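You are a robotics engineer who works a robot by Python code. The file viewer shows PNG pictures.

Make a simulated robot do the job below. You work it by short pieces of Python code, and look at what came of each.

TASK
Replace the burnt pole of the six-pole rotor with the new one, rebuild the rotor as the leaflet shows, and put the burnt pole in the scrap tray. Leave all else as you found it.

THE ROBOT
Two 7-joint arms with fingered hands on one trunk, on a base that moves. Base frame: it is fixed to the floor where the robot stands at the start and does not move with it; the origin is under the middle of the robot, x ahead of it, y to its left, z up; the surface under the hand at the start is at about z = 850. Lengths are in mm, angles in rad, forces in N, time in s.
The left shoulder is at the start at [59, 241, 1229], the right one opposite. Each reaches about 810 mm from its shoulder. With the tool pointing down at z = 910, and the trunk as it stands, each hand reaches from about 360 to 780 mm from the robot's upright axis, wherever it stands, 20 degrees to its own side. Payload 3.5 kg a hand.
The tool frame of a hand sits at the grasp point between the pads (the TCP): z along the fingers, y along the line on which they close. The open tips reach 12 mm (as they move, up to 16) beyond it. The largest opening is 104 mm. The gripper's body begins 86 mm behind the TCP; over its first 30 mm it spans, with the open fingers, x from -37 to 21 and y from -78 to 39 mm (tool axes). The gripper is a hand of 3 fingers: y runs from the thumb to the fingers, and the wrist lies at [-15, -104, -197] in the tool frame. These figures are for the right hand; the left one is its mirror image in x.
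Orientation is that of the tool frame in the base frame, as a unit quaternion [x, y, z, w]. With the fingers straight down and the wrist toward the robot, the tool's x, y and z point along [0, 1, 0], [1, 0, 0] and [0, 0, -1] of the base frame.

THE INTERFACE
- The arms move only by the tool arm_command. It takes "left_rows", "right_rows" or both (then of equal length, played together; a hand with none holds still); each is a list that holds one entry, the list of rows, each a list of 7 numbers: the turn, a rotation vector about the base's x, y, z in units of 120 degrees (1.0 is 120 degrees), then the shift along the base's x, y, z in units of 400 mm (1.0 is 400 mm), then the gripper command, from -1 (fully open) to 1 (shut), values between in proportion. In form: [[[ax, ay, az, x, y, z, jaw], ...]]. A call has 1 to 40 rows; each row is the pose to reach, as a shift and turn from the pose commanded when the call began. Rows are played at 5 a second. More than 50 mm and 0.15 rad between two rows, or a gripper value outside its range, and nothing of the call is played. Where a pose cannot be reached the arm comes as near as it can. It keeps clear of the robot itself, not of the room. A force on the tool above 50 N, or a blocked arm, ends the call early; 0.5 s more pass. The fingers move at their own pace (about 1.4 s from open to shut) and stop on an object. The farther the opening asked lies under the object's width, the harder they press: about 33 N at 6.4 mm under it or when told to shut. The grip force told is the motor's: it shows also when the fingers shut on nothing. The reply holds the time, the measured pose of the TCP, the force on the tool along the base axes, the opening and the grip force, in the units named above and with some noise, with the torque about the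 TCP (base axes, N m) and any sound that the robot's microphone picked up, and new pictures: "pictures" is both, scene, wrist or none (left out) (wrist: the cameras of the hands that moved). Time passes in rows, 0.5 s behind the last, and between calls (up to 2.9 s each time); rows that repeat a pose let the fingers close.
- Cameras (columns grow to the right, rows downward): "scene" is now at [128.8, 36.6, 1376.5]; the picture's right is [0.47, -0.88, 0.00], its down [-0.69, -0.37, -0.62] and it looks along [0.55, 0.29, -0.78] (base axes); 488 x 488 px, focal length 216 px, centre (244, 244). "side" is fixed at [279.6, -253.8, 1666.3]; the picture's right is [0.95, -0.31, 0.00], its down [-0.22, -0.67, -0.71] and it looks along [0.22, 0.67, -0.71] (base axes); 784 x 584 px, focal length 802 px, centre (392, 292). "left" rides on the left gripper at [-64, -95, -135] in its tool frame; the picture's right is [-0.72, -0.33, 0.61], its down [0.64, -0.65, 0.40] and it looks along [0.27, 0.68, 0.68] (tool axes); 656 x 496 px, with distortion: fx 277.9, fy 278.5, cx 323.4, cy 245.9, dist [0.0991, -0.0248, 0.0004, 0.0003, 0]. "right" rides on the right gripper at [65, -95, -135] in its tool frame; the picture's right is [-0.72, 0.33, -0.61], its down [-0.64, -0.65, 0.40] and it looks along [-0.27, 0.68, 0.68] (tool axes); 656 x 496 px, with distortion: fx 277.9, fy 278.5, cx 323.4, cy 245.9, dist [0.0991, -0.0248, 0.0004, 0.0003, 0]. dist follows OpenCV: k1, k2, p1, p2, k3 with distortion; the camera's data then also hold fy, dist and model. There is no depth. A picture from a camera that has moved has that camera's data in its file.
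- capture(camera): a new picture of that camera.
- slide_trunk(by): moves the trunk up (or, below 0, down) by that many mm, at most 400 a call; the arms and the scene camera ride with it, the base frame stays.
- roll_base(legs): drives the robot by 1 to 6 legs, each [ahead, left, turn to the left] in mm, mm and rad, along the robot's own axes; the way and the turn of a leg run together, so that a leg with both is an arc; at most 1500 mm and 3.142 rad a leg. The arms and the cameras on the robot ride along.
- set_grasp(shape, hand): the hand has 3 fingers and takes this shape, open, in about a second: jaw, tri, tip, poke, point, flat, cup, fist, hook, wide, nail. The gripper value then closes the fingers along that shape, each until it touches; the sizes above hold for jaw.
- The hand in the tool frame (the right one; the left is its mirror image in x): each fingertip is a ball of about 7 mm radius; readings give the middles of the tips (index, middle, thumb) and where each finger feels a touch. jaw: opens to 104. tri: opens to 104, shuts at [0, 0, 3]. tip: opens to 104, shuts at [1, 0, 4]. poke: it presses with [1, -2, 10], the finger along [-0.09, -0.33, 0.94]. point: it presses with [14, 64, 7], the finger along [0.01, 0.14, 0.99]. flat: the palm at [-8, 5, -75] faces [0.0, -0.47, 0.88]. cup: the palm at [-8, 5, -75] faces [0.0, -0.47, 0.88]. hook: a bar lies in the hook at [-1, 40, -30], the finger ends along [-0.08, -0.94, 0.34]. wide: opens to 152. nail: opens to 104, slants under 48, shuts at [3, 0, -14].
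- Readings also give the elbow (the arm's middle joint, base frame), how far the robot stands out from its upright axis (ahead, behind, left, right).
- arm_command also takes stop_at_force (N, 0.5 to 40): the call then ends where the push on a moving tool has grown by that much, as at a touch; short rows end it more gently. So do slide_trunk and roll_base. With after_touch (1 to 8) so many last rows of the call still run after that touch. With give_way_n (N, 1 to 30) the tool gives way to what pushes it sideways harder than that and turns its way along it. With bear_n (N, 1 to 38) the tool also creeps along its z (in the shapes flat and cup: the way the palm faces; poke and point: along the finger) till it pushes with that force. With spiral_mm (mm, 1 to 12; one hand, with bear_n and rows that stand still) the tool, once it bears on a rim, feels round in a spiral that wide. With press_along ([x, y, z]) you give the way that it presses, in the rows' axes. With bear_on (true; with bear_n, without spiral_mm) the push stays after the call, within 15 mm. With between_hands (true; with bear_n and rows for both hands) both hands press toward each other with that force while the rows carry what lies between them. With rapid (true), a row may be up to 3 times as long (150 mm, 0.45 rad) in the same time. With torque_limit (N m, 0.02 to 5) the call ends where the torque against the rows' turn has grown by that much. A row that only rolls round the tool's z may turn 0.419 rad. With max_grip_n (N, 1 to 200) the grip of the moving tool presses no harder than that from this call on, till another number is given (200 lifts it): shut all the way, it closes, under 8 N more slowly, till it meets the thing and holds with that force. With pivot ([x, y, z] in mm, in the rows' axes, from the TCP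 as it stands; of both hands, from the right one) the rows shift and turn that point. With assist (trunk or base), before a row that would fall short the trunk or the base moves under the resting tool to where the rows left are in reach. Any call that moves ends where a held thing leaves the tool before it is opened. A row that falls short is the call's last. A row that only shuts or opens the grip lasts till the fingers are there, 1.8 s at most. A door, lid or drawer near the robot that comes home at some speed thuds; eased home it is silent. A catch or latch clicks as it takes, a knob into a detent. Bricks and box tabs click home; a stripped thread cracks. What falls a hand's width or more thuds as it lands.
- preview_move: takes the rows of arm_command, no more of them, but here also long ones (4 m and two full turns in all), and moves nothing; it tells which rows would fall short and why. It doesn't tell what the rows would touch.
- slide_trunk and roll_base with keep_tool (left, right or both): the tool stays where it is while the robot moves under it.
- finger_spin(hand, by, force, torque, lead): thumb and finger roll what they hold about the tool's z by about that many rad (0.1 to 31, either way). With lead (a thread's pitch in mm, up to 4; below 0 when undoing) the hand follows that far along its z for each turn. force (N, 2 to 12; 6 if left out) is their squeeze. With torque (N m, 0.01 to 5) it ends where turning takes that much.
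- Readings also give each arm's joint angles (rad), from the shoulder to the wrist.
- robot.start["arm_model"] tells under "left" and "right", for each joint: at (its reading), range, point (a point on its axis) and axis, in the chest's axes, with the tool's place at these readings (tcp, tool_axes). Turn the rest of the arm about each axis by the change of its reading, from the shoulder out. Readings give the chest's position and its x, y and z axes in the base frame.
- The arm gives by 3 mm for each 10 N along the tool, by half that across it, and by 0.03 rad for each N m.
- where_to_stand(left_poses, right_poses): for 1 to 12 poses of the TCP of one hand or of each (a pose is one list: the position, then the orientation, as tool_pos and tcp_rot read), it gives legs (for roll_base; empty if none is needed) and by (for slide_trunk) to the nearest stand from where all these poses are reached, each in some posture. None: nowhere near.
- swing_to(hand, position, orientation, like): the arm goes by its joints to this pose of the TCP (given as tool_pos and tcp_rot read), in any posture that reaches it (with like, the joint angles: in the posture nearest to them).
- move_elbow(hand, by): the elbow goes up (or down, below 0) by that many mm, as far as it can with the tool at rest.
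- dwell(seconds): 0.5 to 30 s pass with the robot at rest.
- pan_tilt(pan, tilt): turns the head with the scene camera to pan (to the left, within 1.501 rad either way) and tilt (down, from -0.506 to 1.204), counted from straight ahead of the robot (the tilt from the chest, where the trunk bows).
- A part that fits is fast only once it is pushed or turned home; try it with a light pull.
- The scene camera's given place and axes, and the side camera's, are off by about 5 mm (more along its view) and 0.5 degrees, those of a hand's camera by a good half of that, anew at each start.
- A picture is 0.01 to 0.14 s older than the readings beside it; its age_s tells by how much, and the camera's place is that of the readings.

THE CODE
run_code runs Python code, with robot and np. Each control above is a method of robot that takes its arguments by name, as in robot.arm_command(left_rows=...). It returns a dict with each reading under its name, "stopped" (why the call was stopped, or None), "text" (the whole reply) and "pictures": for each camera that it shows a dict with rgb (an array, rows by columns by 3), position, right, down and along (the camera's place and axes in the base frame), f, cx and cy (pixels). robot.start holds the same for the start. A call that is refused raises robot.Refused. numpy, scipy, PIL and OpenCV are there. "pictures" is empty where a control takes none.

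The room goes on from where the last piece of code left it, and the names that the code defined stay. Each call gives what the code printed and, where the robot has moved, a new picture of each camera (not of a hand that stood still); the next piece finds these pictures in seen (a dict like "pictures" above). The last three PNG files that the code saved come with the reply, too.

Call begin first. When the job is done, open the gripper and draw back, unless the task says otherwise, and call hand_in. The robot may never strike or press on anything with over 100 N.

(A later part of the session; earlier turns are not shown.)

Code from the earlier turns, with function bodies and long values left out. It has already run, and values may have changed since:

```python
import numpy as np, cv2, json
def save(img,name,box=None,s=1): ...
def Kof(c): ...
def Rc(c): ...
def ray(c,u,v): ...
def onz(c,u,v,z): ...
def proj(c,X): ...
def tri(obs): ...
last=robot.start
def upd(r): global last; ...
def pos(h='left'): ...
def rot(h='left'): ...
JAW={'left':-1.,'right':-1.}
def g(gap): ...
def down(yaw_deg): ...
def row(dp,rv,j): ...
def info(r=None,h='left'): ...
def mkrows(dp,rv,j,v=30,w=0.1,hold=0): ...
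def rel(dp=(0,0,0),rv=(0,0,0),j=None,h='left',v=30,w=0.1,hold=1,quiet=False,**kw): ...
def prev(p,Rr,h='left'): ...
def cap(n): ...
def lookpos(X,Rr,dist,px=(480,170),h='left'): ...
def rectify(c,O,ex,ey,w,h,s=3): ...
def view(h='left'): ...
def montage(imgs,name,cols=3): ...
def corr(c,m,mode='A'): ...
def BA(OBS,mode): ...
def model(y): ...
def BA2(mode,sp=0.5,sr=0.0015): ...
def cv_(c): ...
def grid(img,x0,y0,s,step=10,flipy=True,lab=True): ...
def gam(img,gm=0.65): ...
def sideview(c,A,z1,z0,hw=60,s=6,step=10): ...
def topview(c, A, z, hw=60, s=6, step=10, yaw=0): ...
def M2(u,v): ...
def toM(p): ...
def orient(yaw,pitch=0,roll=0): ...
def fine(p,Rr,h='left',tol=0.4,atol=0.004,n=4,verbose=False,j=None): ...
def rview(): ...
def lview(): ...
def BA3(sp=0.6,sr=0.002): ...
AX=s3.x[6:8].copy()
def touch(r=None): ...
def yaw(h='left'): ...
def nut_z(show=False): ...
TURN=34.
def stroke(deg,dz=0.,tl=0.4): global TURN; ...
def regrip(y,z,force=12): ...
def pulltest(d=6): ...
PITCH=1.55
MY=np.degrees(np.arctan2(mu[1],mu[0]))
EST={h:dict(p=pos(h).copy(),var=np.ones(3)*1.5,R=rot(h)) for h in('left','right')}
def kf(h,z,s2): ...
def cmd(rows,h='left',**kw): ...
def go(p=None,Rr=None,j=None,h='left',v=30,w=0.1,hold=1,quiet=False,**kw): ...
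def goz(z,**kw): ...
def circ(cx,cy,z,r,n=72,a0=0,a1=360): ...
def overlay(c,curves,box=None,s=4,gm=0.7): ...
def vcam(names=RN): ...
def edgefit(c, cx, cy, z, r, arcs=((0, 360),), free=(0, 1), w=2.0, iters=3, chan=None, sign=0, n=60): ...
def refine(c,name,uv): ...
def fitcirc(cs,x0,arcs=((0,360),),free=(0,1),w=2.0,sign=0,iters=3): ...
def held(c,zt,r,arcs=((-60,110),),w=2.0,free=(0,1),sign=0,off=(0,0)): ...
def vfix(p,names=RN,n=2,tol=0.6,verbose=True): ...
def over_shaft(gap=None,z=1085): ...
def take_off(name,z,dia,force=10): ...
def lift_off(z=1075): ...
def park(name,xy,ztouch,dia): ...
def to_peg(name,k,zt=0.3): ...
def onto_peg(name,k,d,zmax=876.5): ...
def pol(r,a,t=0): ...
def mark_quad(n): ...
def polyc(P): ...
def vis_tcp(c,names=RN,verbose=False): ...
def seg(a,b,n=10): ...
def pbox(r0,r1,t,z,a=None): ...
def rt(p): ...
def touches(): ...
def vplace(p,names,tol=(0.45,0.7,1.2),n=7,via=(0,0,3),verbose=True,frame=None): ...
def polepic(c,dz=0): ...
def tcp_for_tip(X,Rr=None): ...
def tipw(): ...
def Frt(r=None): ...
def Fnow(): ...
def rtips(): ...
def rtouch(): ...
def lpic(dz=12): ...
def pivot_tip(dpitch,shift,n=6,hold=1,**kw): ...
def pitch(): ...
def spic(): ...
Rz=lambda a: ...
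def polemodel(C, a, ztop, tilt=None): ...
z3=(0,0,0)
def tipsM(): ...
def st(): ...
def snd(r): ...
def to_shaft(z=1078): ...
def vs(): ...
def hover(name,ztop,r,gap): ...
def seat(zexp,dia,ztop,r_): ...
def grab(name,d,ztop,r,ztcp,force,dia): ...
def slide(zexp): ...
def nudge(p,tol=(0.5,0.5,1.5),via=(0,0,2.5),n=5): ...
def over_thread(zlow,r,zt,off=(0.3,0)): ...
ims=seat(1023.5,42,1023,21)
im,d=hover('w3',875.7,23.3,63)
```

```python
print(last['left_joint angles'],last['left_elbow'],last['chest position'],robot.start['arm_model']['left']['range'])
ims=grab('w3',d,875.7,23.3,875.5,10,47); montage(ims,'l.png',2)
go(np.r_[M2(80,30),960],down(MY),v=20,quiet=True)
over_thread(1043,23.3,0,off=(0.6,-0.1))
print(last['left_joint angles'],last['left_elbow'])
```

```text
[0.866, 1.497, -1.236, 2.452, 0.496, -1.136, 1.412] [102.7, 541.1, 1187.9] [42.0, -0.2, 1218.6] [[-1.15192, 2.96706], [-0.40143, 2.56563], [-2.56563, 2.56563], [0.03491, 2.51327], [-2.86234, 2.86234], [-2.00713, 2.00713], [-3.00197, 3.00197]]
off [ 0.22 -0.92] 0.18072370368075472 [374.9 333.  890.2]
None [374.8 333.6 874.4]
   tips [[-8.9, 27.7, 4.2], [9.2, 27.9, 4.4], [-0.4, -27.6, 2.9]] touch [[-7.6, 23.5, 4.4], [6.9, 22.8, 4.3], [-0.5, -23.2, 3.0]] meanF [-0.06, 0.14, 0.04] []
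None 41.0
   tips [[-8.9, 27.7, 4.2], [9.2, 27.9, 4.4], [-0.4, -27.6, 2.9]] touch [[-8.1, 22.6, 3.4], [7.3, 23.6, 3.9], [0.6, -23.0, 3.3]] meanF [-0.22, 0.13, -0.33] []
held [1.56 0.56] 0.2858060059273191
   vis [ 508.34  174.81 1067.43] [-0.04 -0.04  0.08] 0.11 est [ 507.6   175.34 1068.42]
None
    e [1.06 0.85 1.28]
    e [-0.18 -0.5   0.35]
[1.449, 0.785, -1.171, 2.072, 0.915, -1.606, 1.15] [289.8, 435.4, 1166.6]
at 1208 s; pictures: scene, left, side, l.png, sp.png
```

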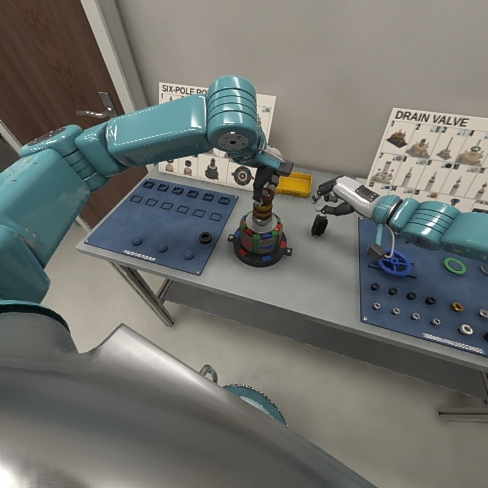

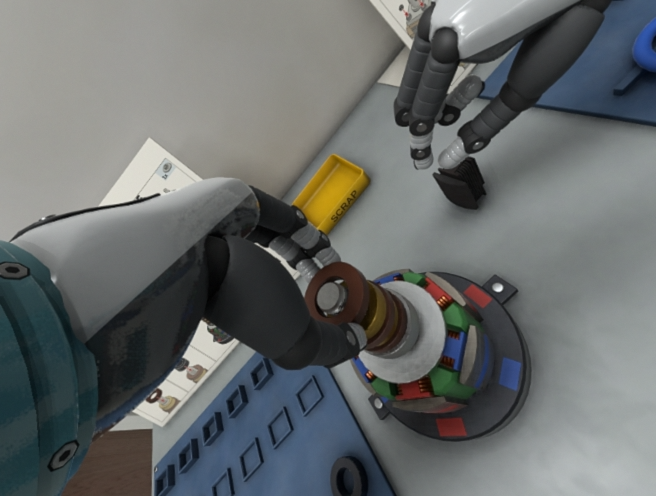

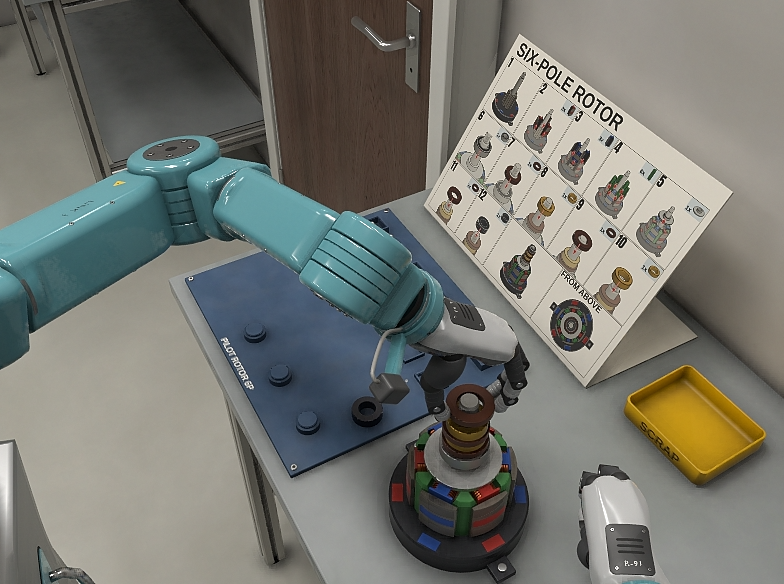

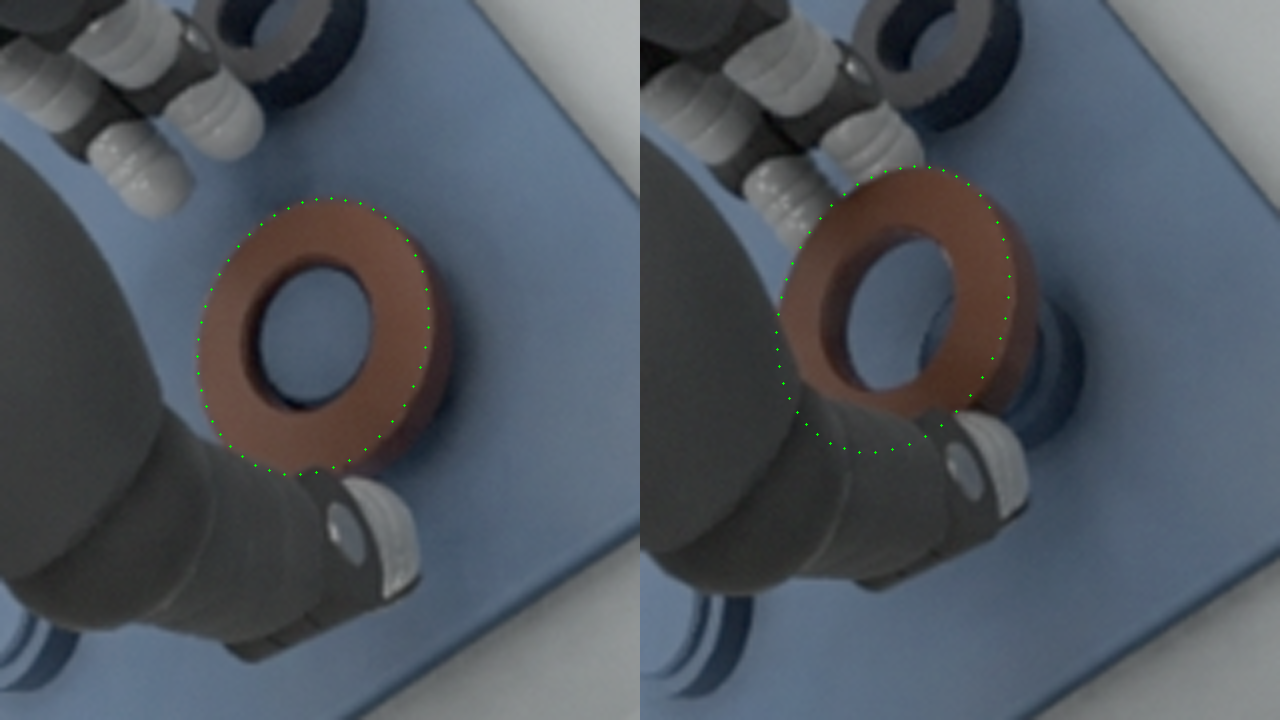

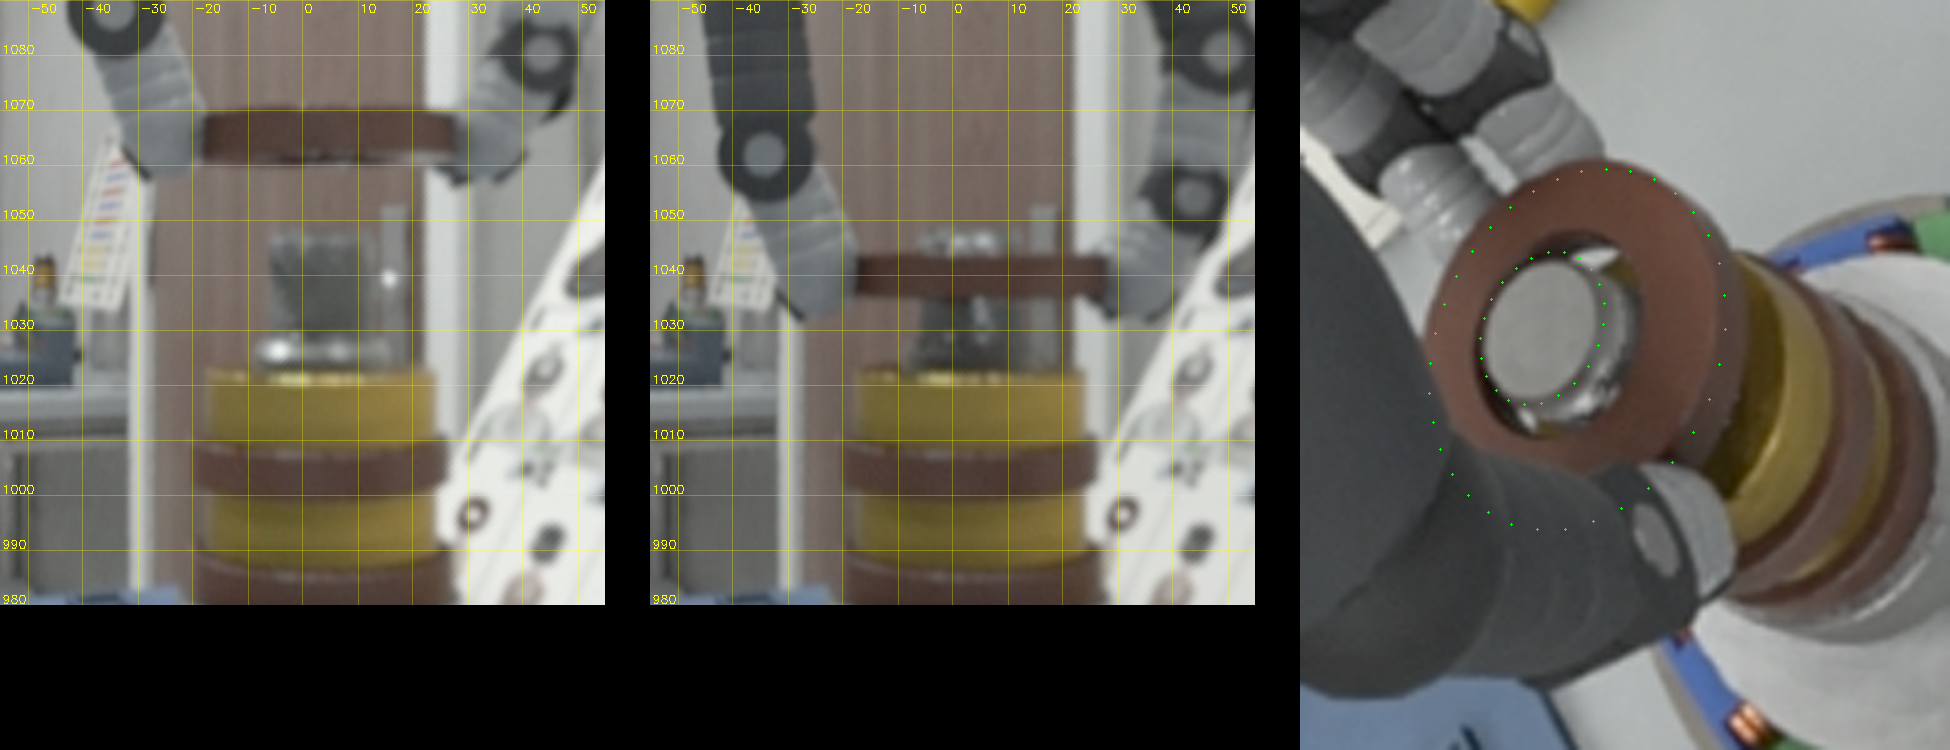

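```python
nudge(np.r_[AX+[-1.0,-0.3],1043])
ims=seat(1030,47,1031,23.3); montage(ims,'sp.png',2)
print(PITCH,TURN)
im,d=hover('nut',873.5,18.5,54); save(im,'l.png')
```

```text
e [-1.78 -0.7   0.3 ]
    e [-0.1   0.55 -0.38]
    e [-0.16  0.4  -0.33]
stopped in row 14 (left hand): the force on the tool changed by as much as was asked; the commanded pose now lies on the row's line, as far along as the tool got
  vis [  -0.7   -0.1 1029.6] F [0.01, 0.33, 1.29] gap 41.4 0.17
None
1.55 1533.6399530732353
off [0.76 0.71] 0.14985608731986805
at 1223 s; pictures: scene, left, side, sp.png, l.png
```

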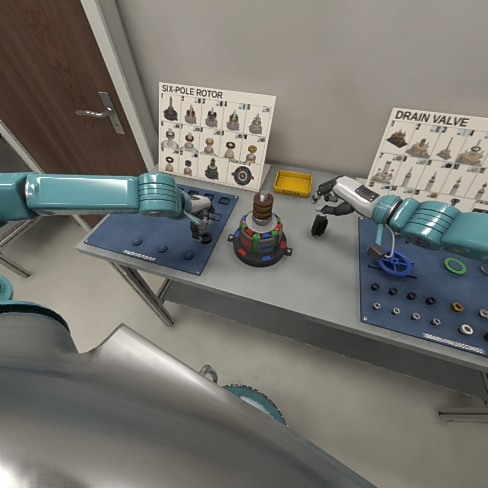

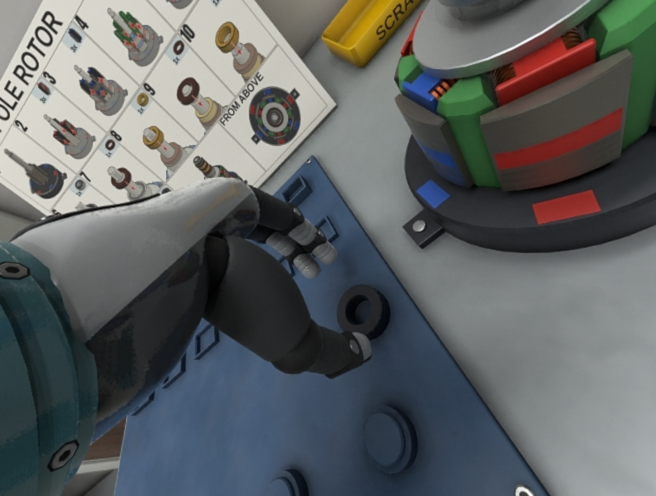

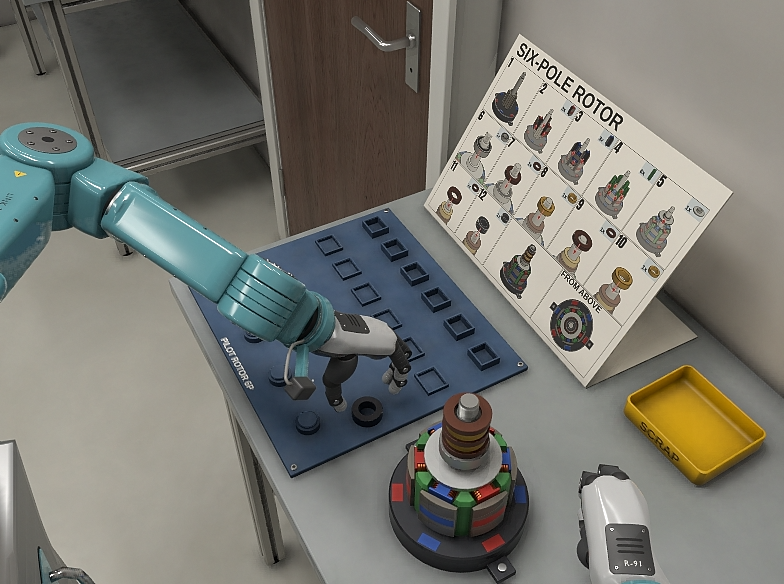

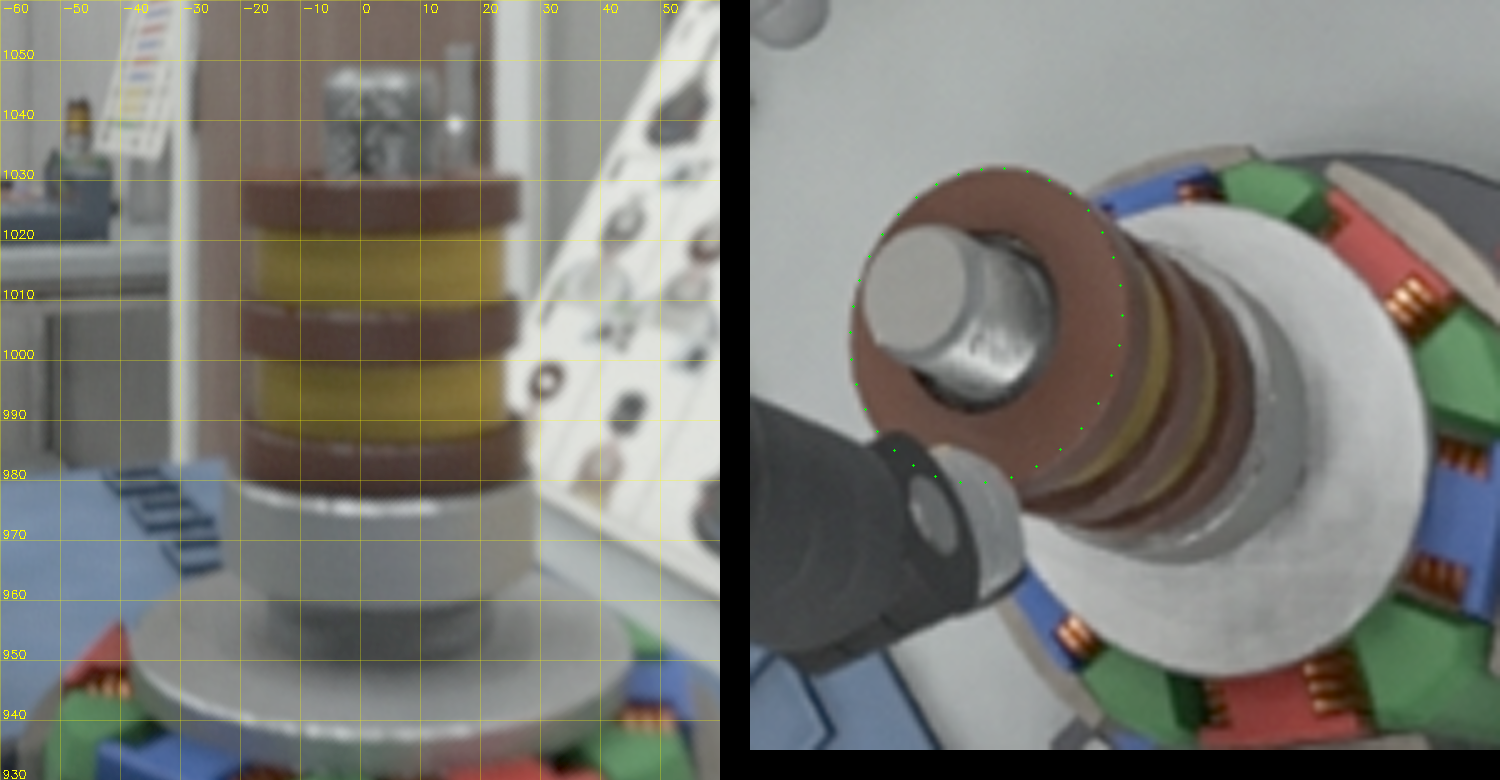

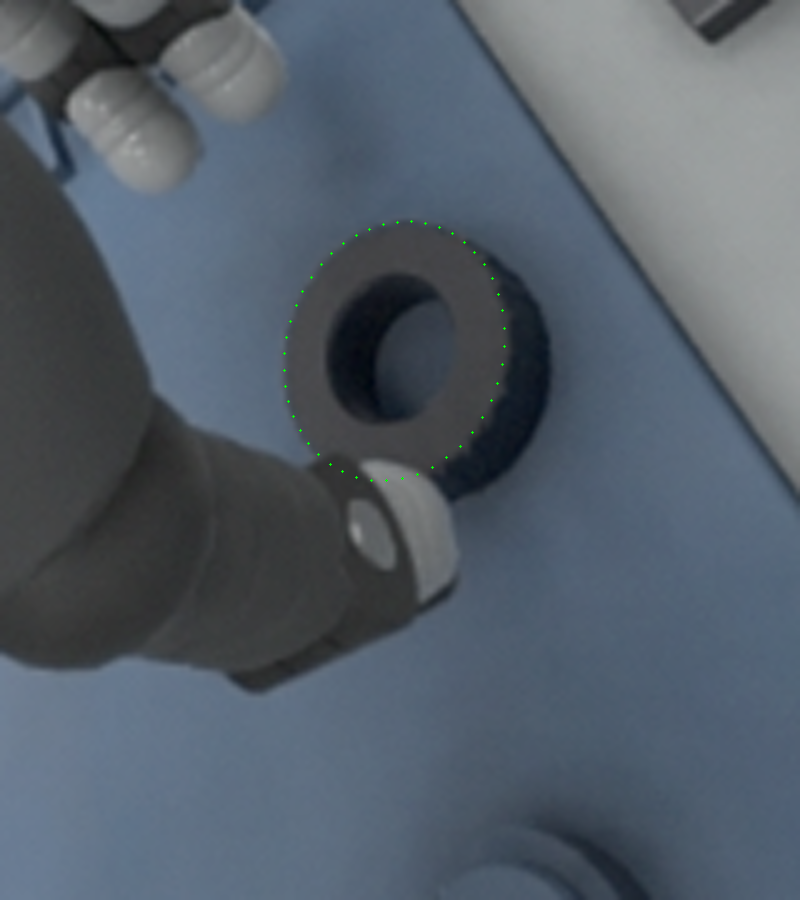

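```python
ims=grab('nut',d,873.5,18.5,871.7,12,37); montage(ims,'l.png',2)
assert len([q for q in last['left_touch'] if q is not None])==3
to_shaft(1068)
nudge(np.r_[AX+[0.3,0],1065])
c=vcam(); s1=sideview(rview(),AX,1085,1015,35,11,5)
xo,e=held(c,1.8,18.5); print('held',xo[:2]-c['tp'][:2],xo[:2]-AX,e)
xi,e=held(c,1.8,10.6,arcs=((-150,150),)); print('hole',xi[:2]-c['tp'][:2],xi[:2]-AX,e)
touch()
montage([s1,overlay(c,[circ(*xo,36),circ(*xi,24)],box=(290,250,400,360),s=7)],'sp.png',2)
```

```text
off [-0.38  0.28] 0.16854470835905266 [448.5 322.9 887. ]
None [448.4 324.5 873.9]
   tips [[-8.1, 21.6, 3.9], [8.7, 22.3, 4.3], [0.0, -24.6, 3.5]] touch [[-5.5, 18.4, 4.0], [8.5, 17.1, 3.5], [0.1, -18.8, 3.2]] meanF [0.23, -0.3, 0.2] []
None 32.1
   tips [[-8.1, 21.6, 3.9], [8.7, 22.3, 4.3], [0.0, -24.6, 3.5]] touch [[-6.0, 17.7, 4.3], [7.3, 17.4, 4.0], [-0.4, -20.3, 2.9]] meanF [0.27, 0.09, -1.21] []
held [-1.98 -0.88] 0.21656045424524784
   vis [ 508.33  176.44 1069.02] [-0.02 -0.02  0.07] 0.1 est [ 507.85  174.9  1067.9 ]
    e [ 0.18 -1.13 -4.01]
    e [ 0.53  0.43 -0.41]
    e [-0.55 -0.16 -0.03]
    e [ 0.38  0.43 -0.5 ]
held [-2.05 -0.76] [-2.12 -1.19] 0.2066247125793382
hole [-2.58 -0.41] [-2.65 -0.85] 0.42742262968295236
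   tips [[-8.3, 21.9, 4.3], [8.2, 21.6, 3.0], [-1.1, -23.3, 2.6]] touch [[-6.2, 18.1, 4.1], [6.9, 17.6, 3.1], [-1.7, -18.5, 2.4]] meanF None []
at 1240 s; pictures: scene, left, side, l.png, sp.png
```

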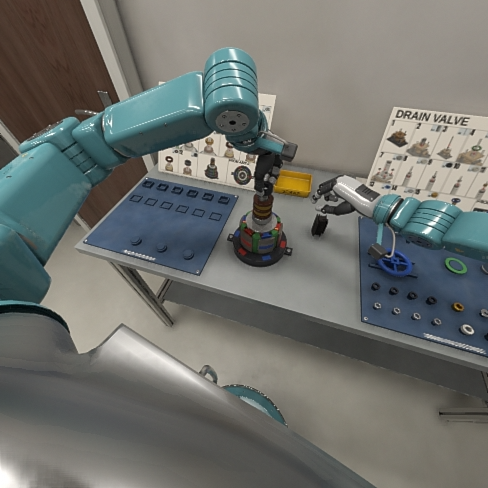

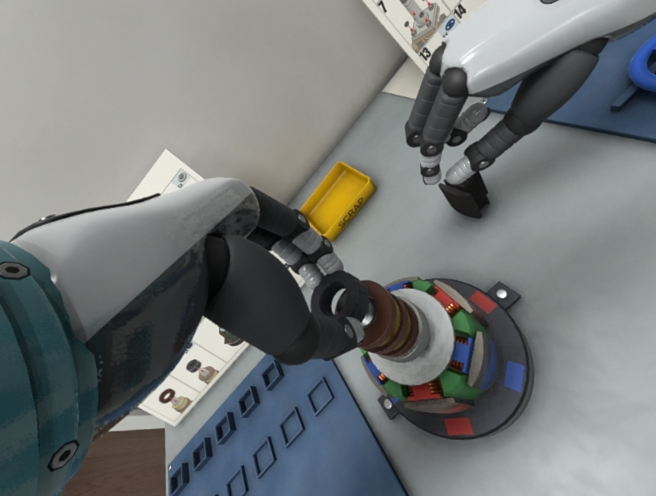

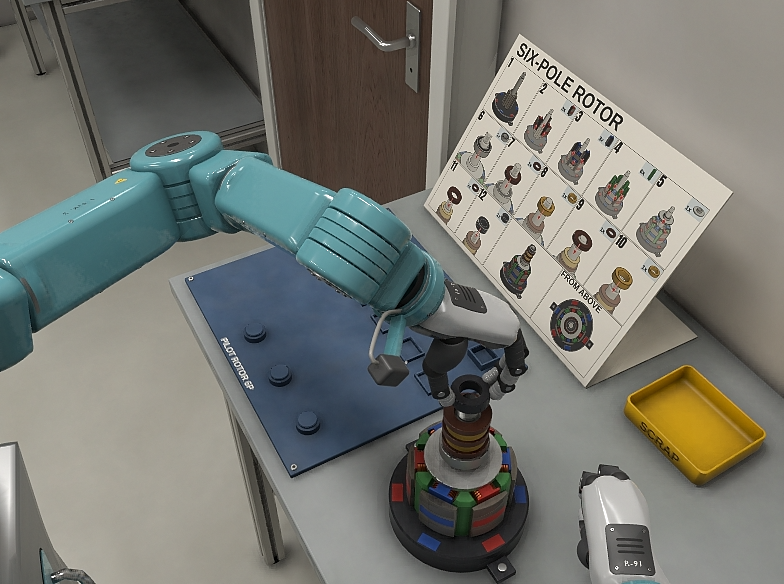

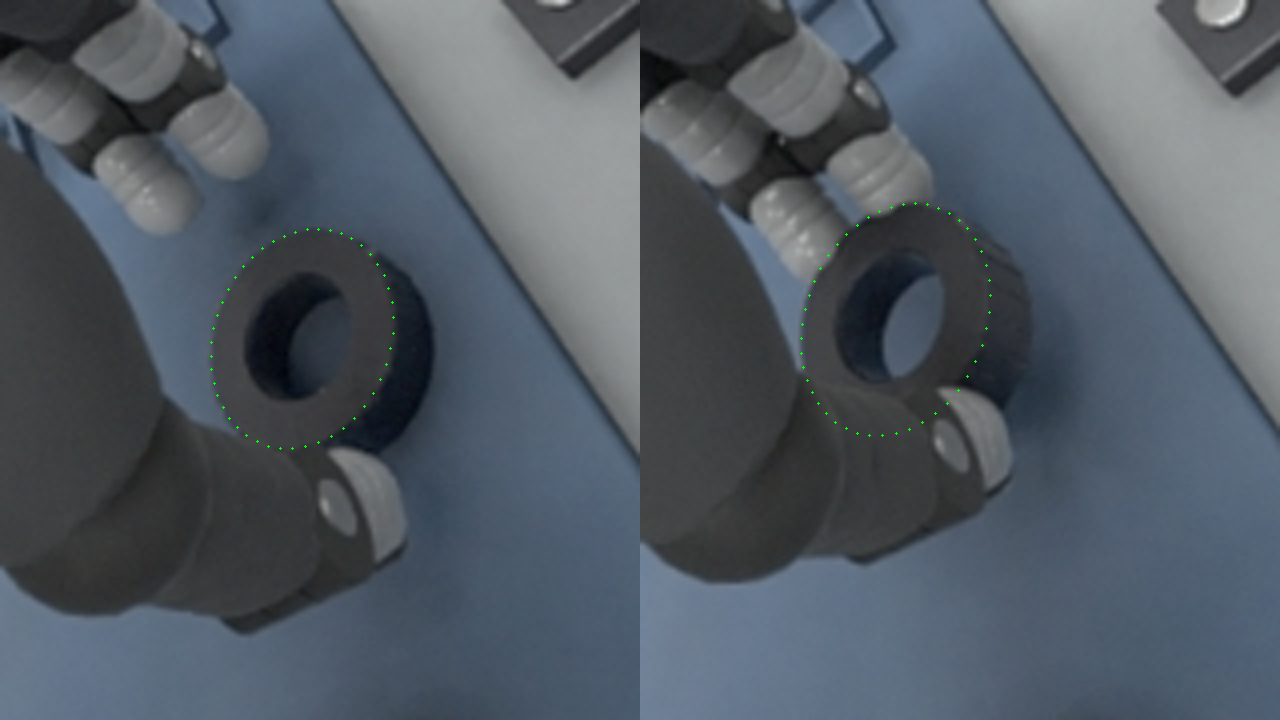

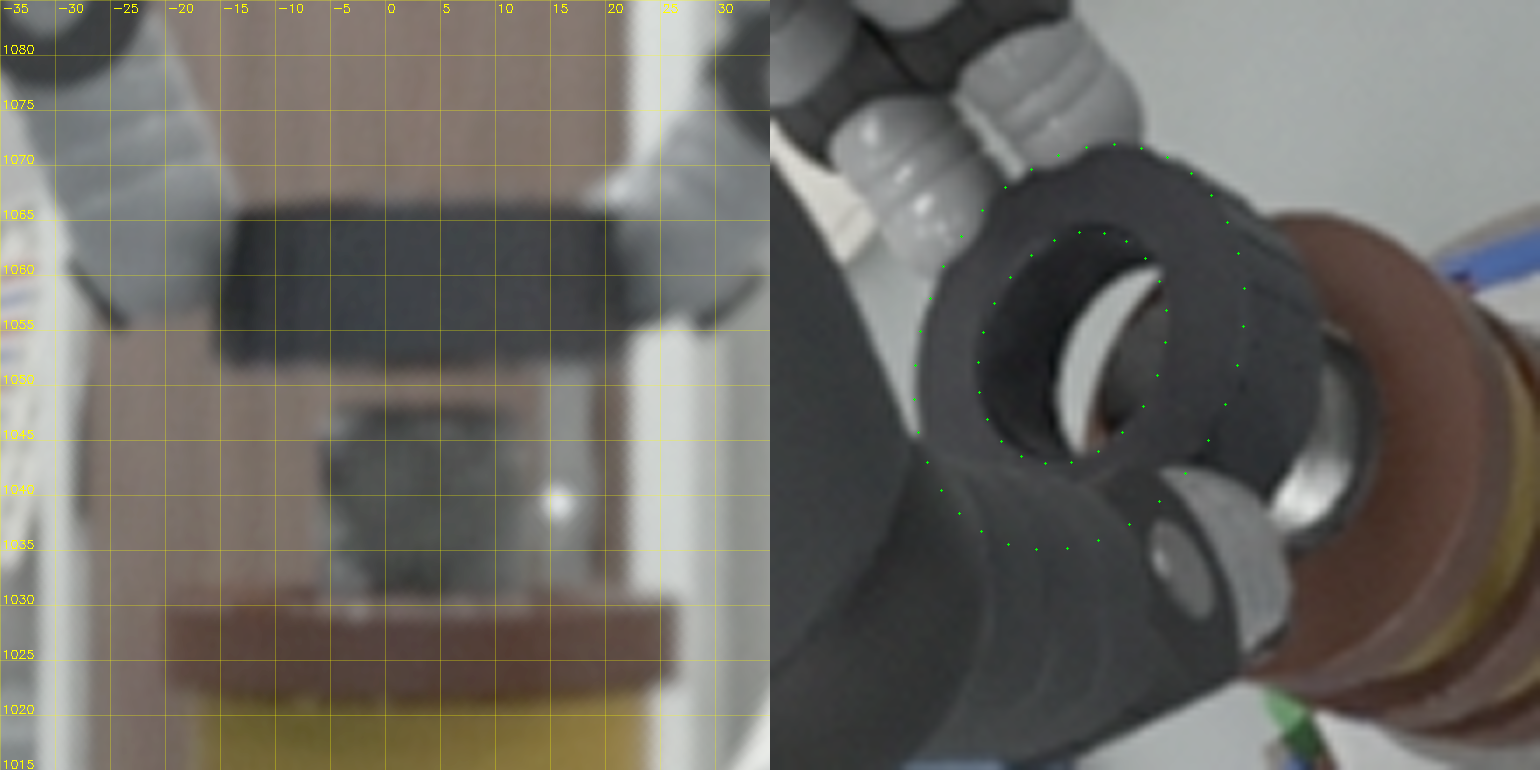

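```python
nudge(np.r_[AX+[0.5,0.1],1064],tol=(0.4,0.4,1.0))
r=rel((0,0,-17),v=0.8,stop_at_force=2.5,quiet=True); print(r['stopped'],snd(r)); c=vs(); touch()
s1=sideview(rview(),AX,1085,1015,35,11,5)
montage([s1,overlay(c,[circ(*AX,1048.3,9.75,24),circ(*AX,c['tp'][2],18.5,36)],box=(290,250,400,360),s=7)],'sp.png',2)
```

```text
e [ 0.6   0.53 -1.51]
    e [-0.5  -0.05  0.23]
    e [ 0.5  -0.54  0.63]
    e [ 0.88  0.34 -0.13]
    e [ 0.81  0.26 -0.52]
    e [-0.22 -0.43  0.09]
stopped in row 8 (left hand): the force on the tool changed by as much as was asked; the commanded pose now lies on the row's line, as far along as the tool got []
  vis [   1.1    0.7 1059.8] F [-2.7, -0.9, 0.3] gap 31.1 0.16
   tips [[-8.3, 21.9, 4.3], [9.3, 22.4, 3.3], [-1.1, -23.3, 2.6]] touch [[-5.8, 17.3, 4.3], [7.7, 16.8, 3.3], [-1.0, -18.5, 2.5]] meanF [-2.7, -0.9, 0.3] []
at 1248 s; pictures: scene, left, side, sp.png
```

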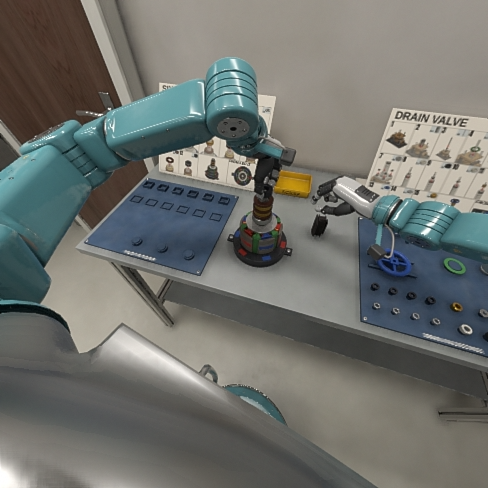

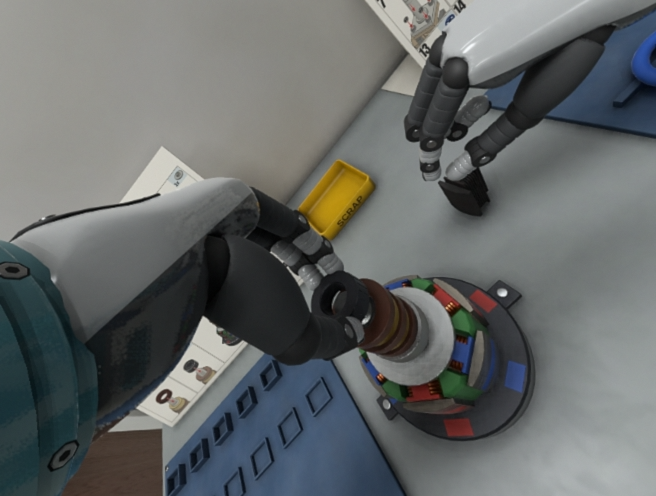

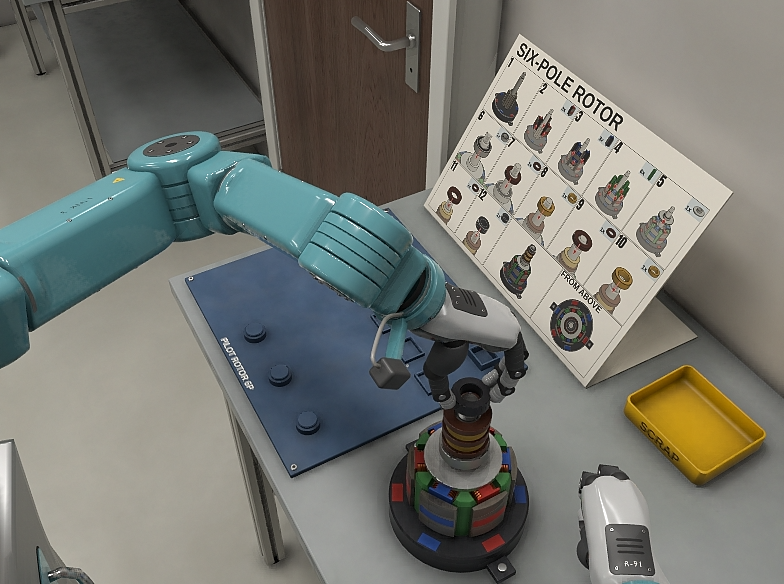

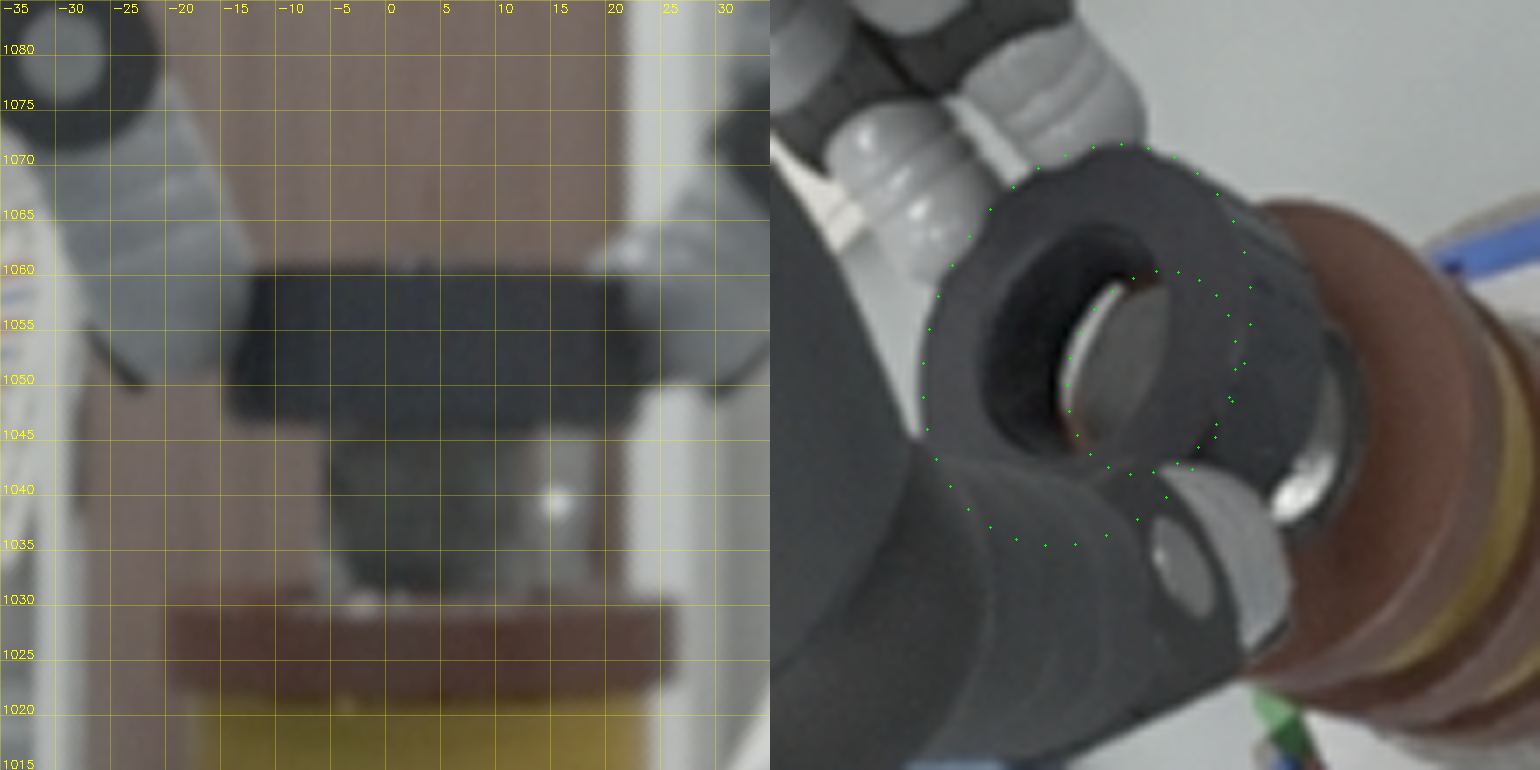

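```python
EST['left']['p']=c['tp'].copy()
cmd([row((-1.2,-0.5,1.5),z3,JAW['left'])]*2+[row((-1.2,-0.5,0),z3,JAW['left'])]*2); c=vs()
r=rel((0,0,-13),v=0.8,stop_at_force=2.5,quiet=True); print(r['stopped'],snd(r)); c=vs(); touch()
s1=sideview(rview(),AX,1085,1015,35,11,5)
montage([s1,overlay(c,[circ(*AX,1048.3,9.75,24),circ(*AX,c['tp'][2],18.5,36)],box=(290,250,400,360),s=7)],'sp.png',2)
```

```text
vis [  -0.     1.  1059.8] F [0.33, -0.59, 0.04] gap 30.8 0.14
stopped in row 12 (left hand): the force on the tool changed by as much as was asked; the commanded pose now lies on the row's line, as far along as the tool got []
  vis [  -0.     0.2 1052.5] F [-0.2, -2.09, -2.69] gap 29.8 0.14
   tips [[-8.3, 21.9, 4.3], [8.7, 21.9, 3.6], [0.4, -24.1, 3.3]] touch [[-5.7, 18.0, 4.6], [7.1, 17.6, 4.5], [-0.8, -18.4, 3.2]] meanF [-0.2, -2.09, -2.69] []
at 1253 s; pictures: scene, left, side, sp.png
```

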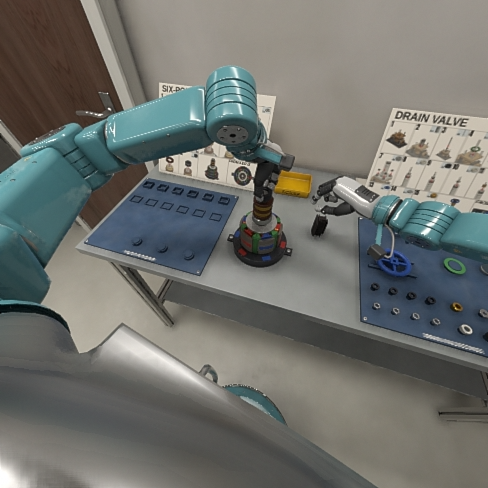

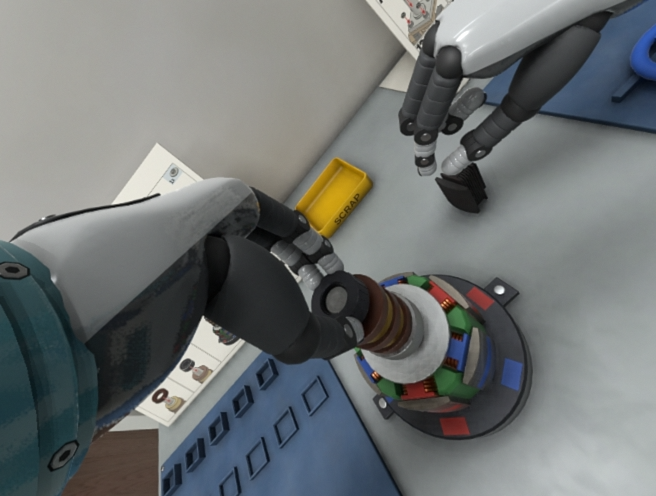

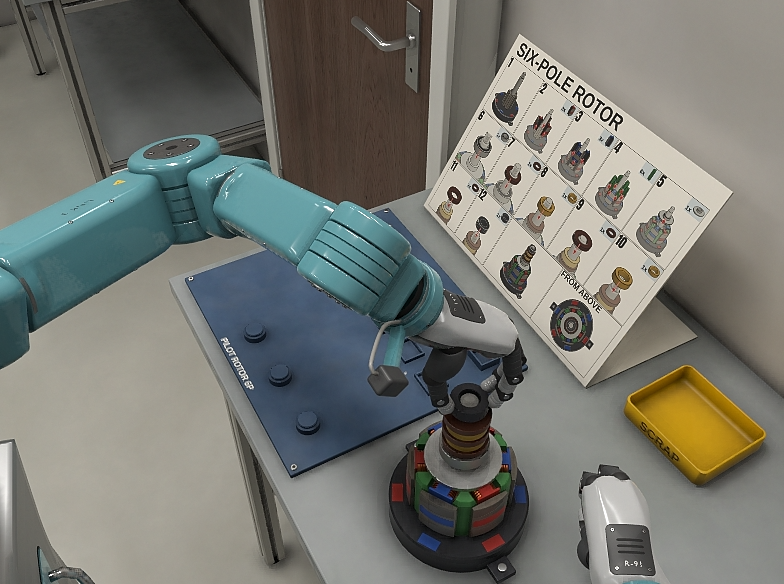

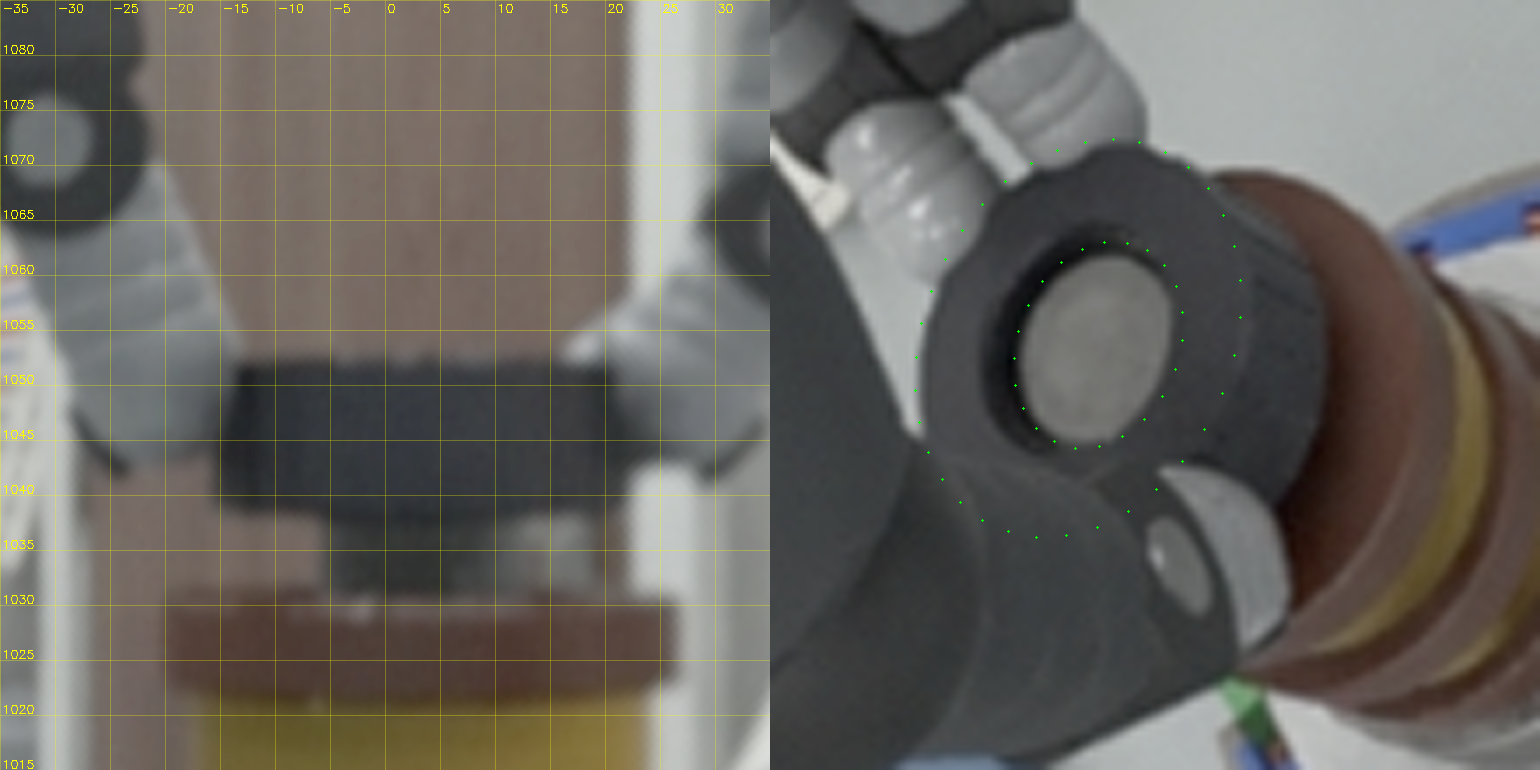

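```python
EST['left']['p']=c['tp'].copy()
rel((0,-0.6,-1.2),v=2,quiet=True); c=vs()
TURN=0
r=stroke(-55,-0.3,0.3); print(TURN,snd(r))
shots=[nut_z()]
def zt(): return 1052.3+TURN/360*PITCH-1.2
for k in range(3):
    regrip(65,zt(),12)
    r=stroke(-120,-0.5,0.3); print(TURN,snd(r)); shots.append(nut_z())
    if r['stopped']: break
montage([grid(gam(s_),-30,1075,8,5) for s_ in shots],'sp.png',4)
```

```text
vis [   0.2    0.1 1052.5] F [-2.0, -1.92, -0.8] gap 30.0 0.16
t=1255.4 left pos [ 507.7  174.2 1052.5] yaw -54.8 z [-0.003, -0.003, -1.0] F [-2.7, -0.4, 1.9] M [0.0, 0.05, 0.06] gap 31.0 grip 12.1 stop: None
-54.914700924715916 []
t=1267.6 left pos [ 508.7  174.  1053.2] yaw -54.8 z [0.006, 0.002, -1.0] F [-4.9, -0.7, -0.3] M [-0.03, -0.01, 0.04] gap 31.2 grip 11.9 stop: None
-174.92735054099978 []
t=1279.7 left pos [ 508.1  174.9 1050.8] yaw -55.1 z [-0.002, -0.001, -1.0] F [-2.6, 1.3, 1.0] M [0.0, -0.01, 0.07] gap 31.0 grip 12.3 stop: None
-295.19261369759585 []
t=1290.9 left pos [ 508.4  175.4 1051.2] yaw -55.0 z [0.001, -0.002, -1.0] F [-0.6, 3.2, 0.8] M [-0.02, 0.01, 0.02] gap 33.6 grip 12.1 stop: None
-415.21202191735216 []
at 1291 s; pictures: scene, left, side, sp.png
```

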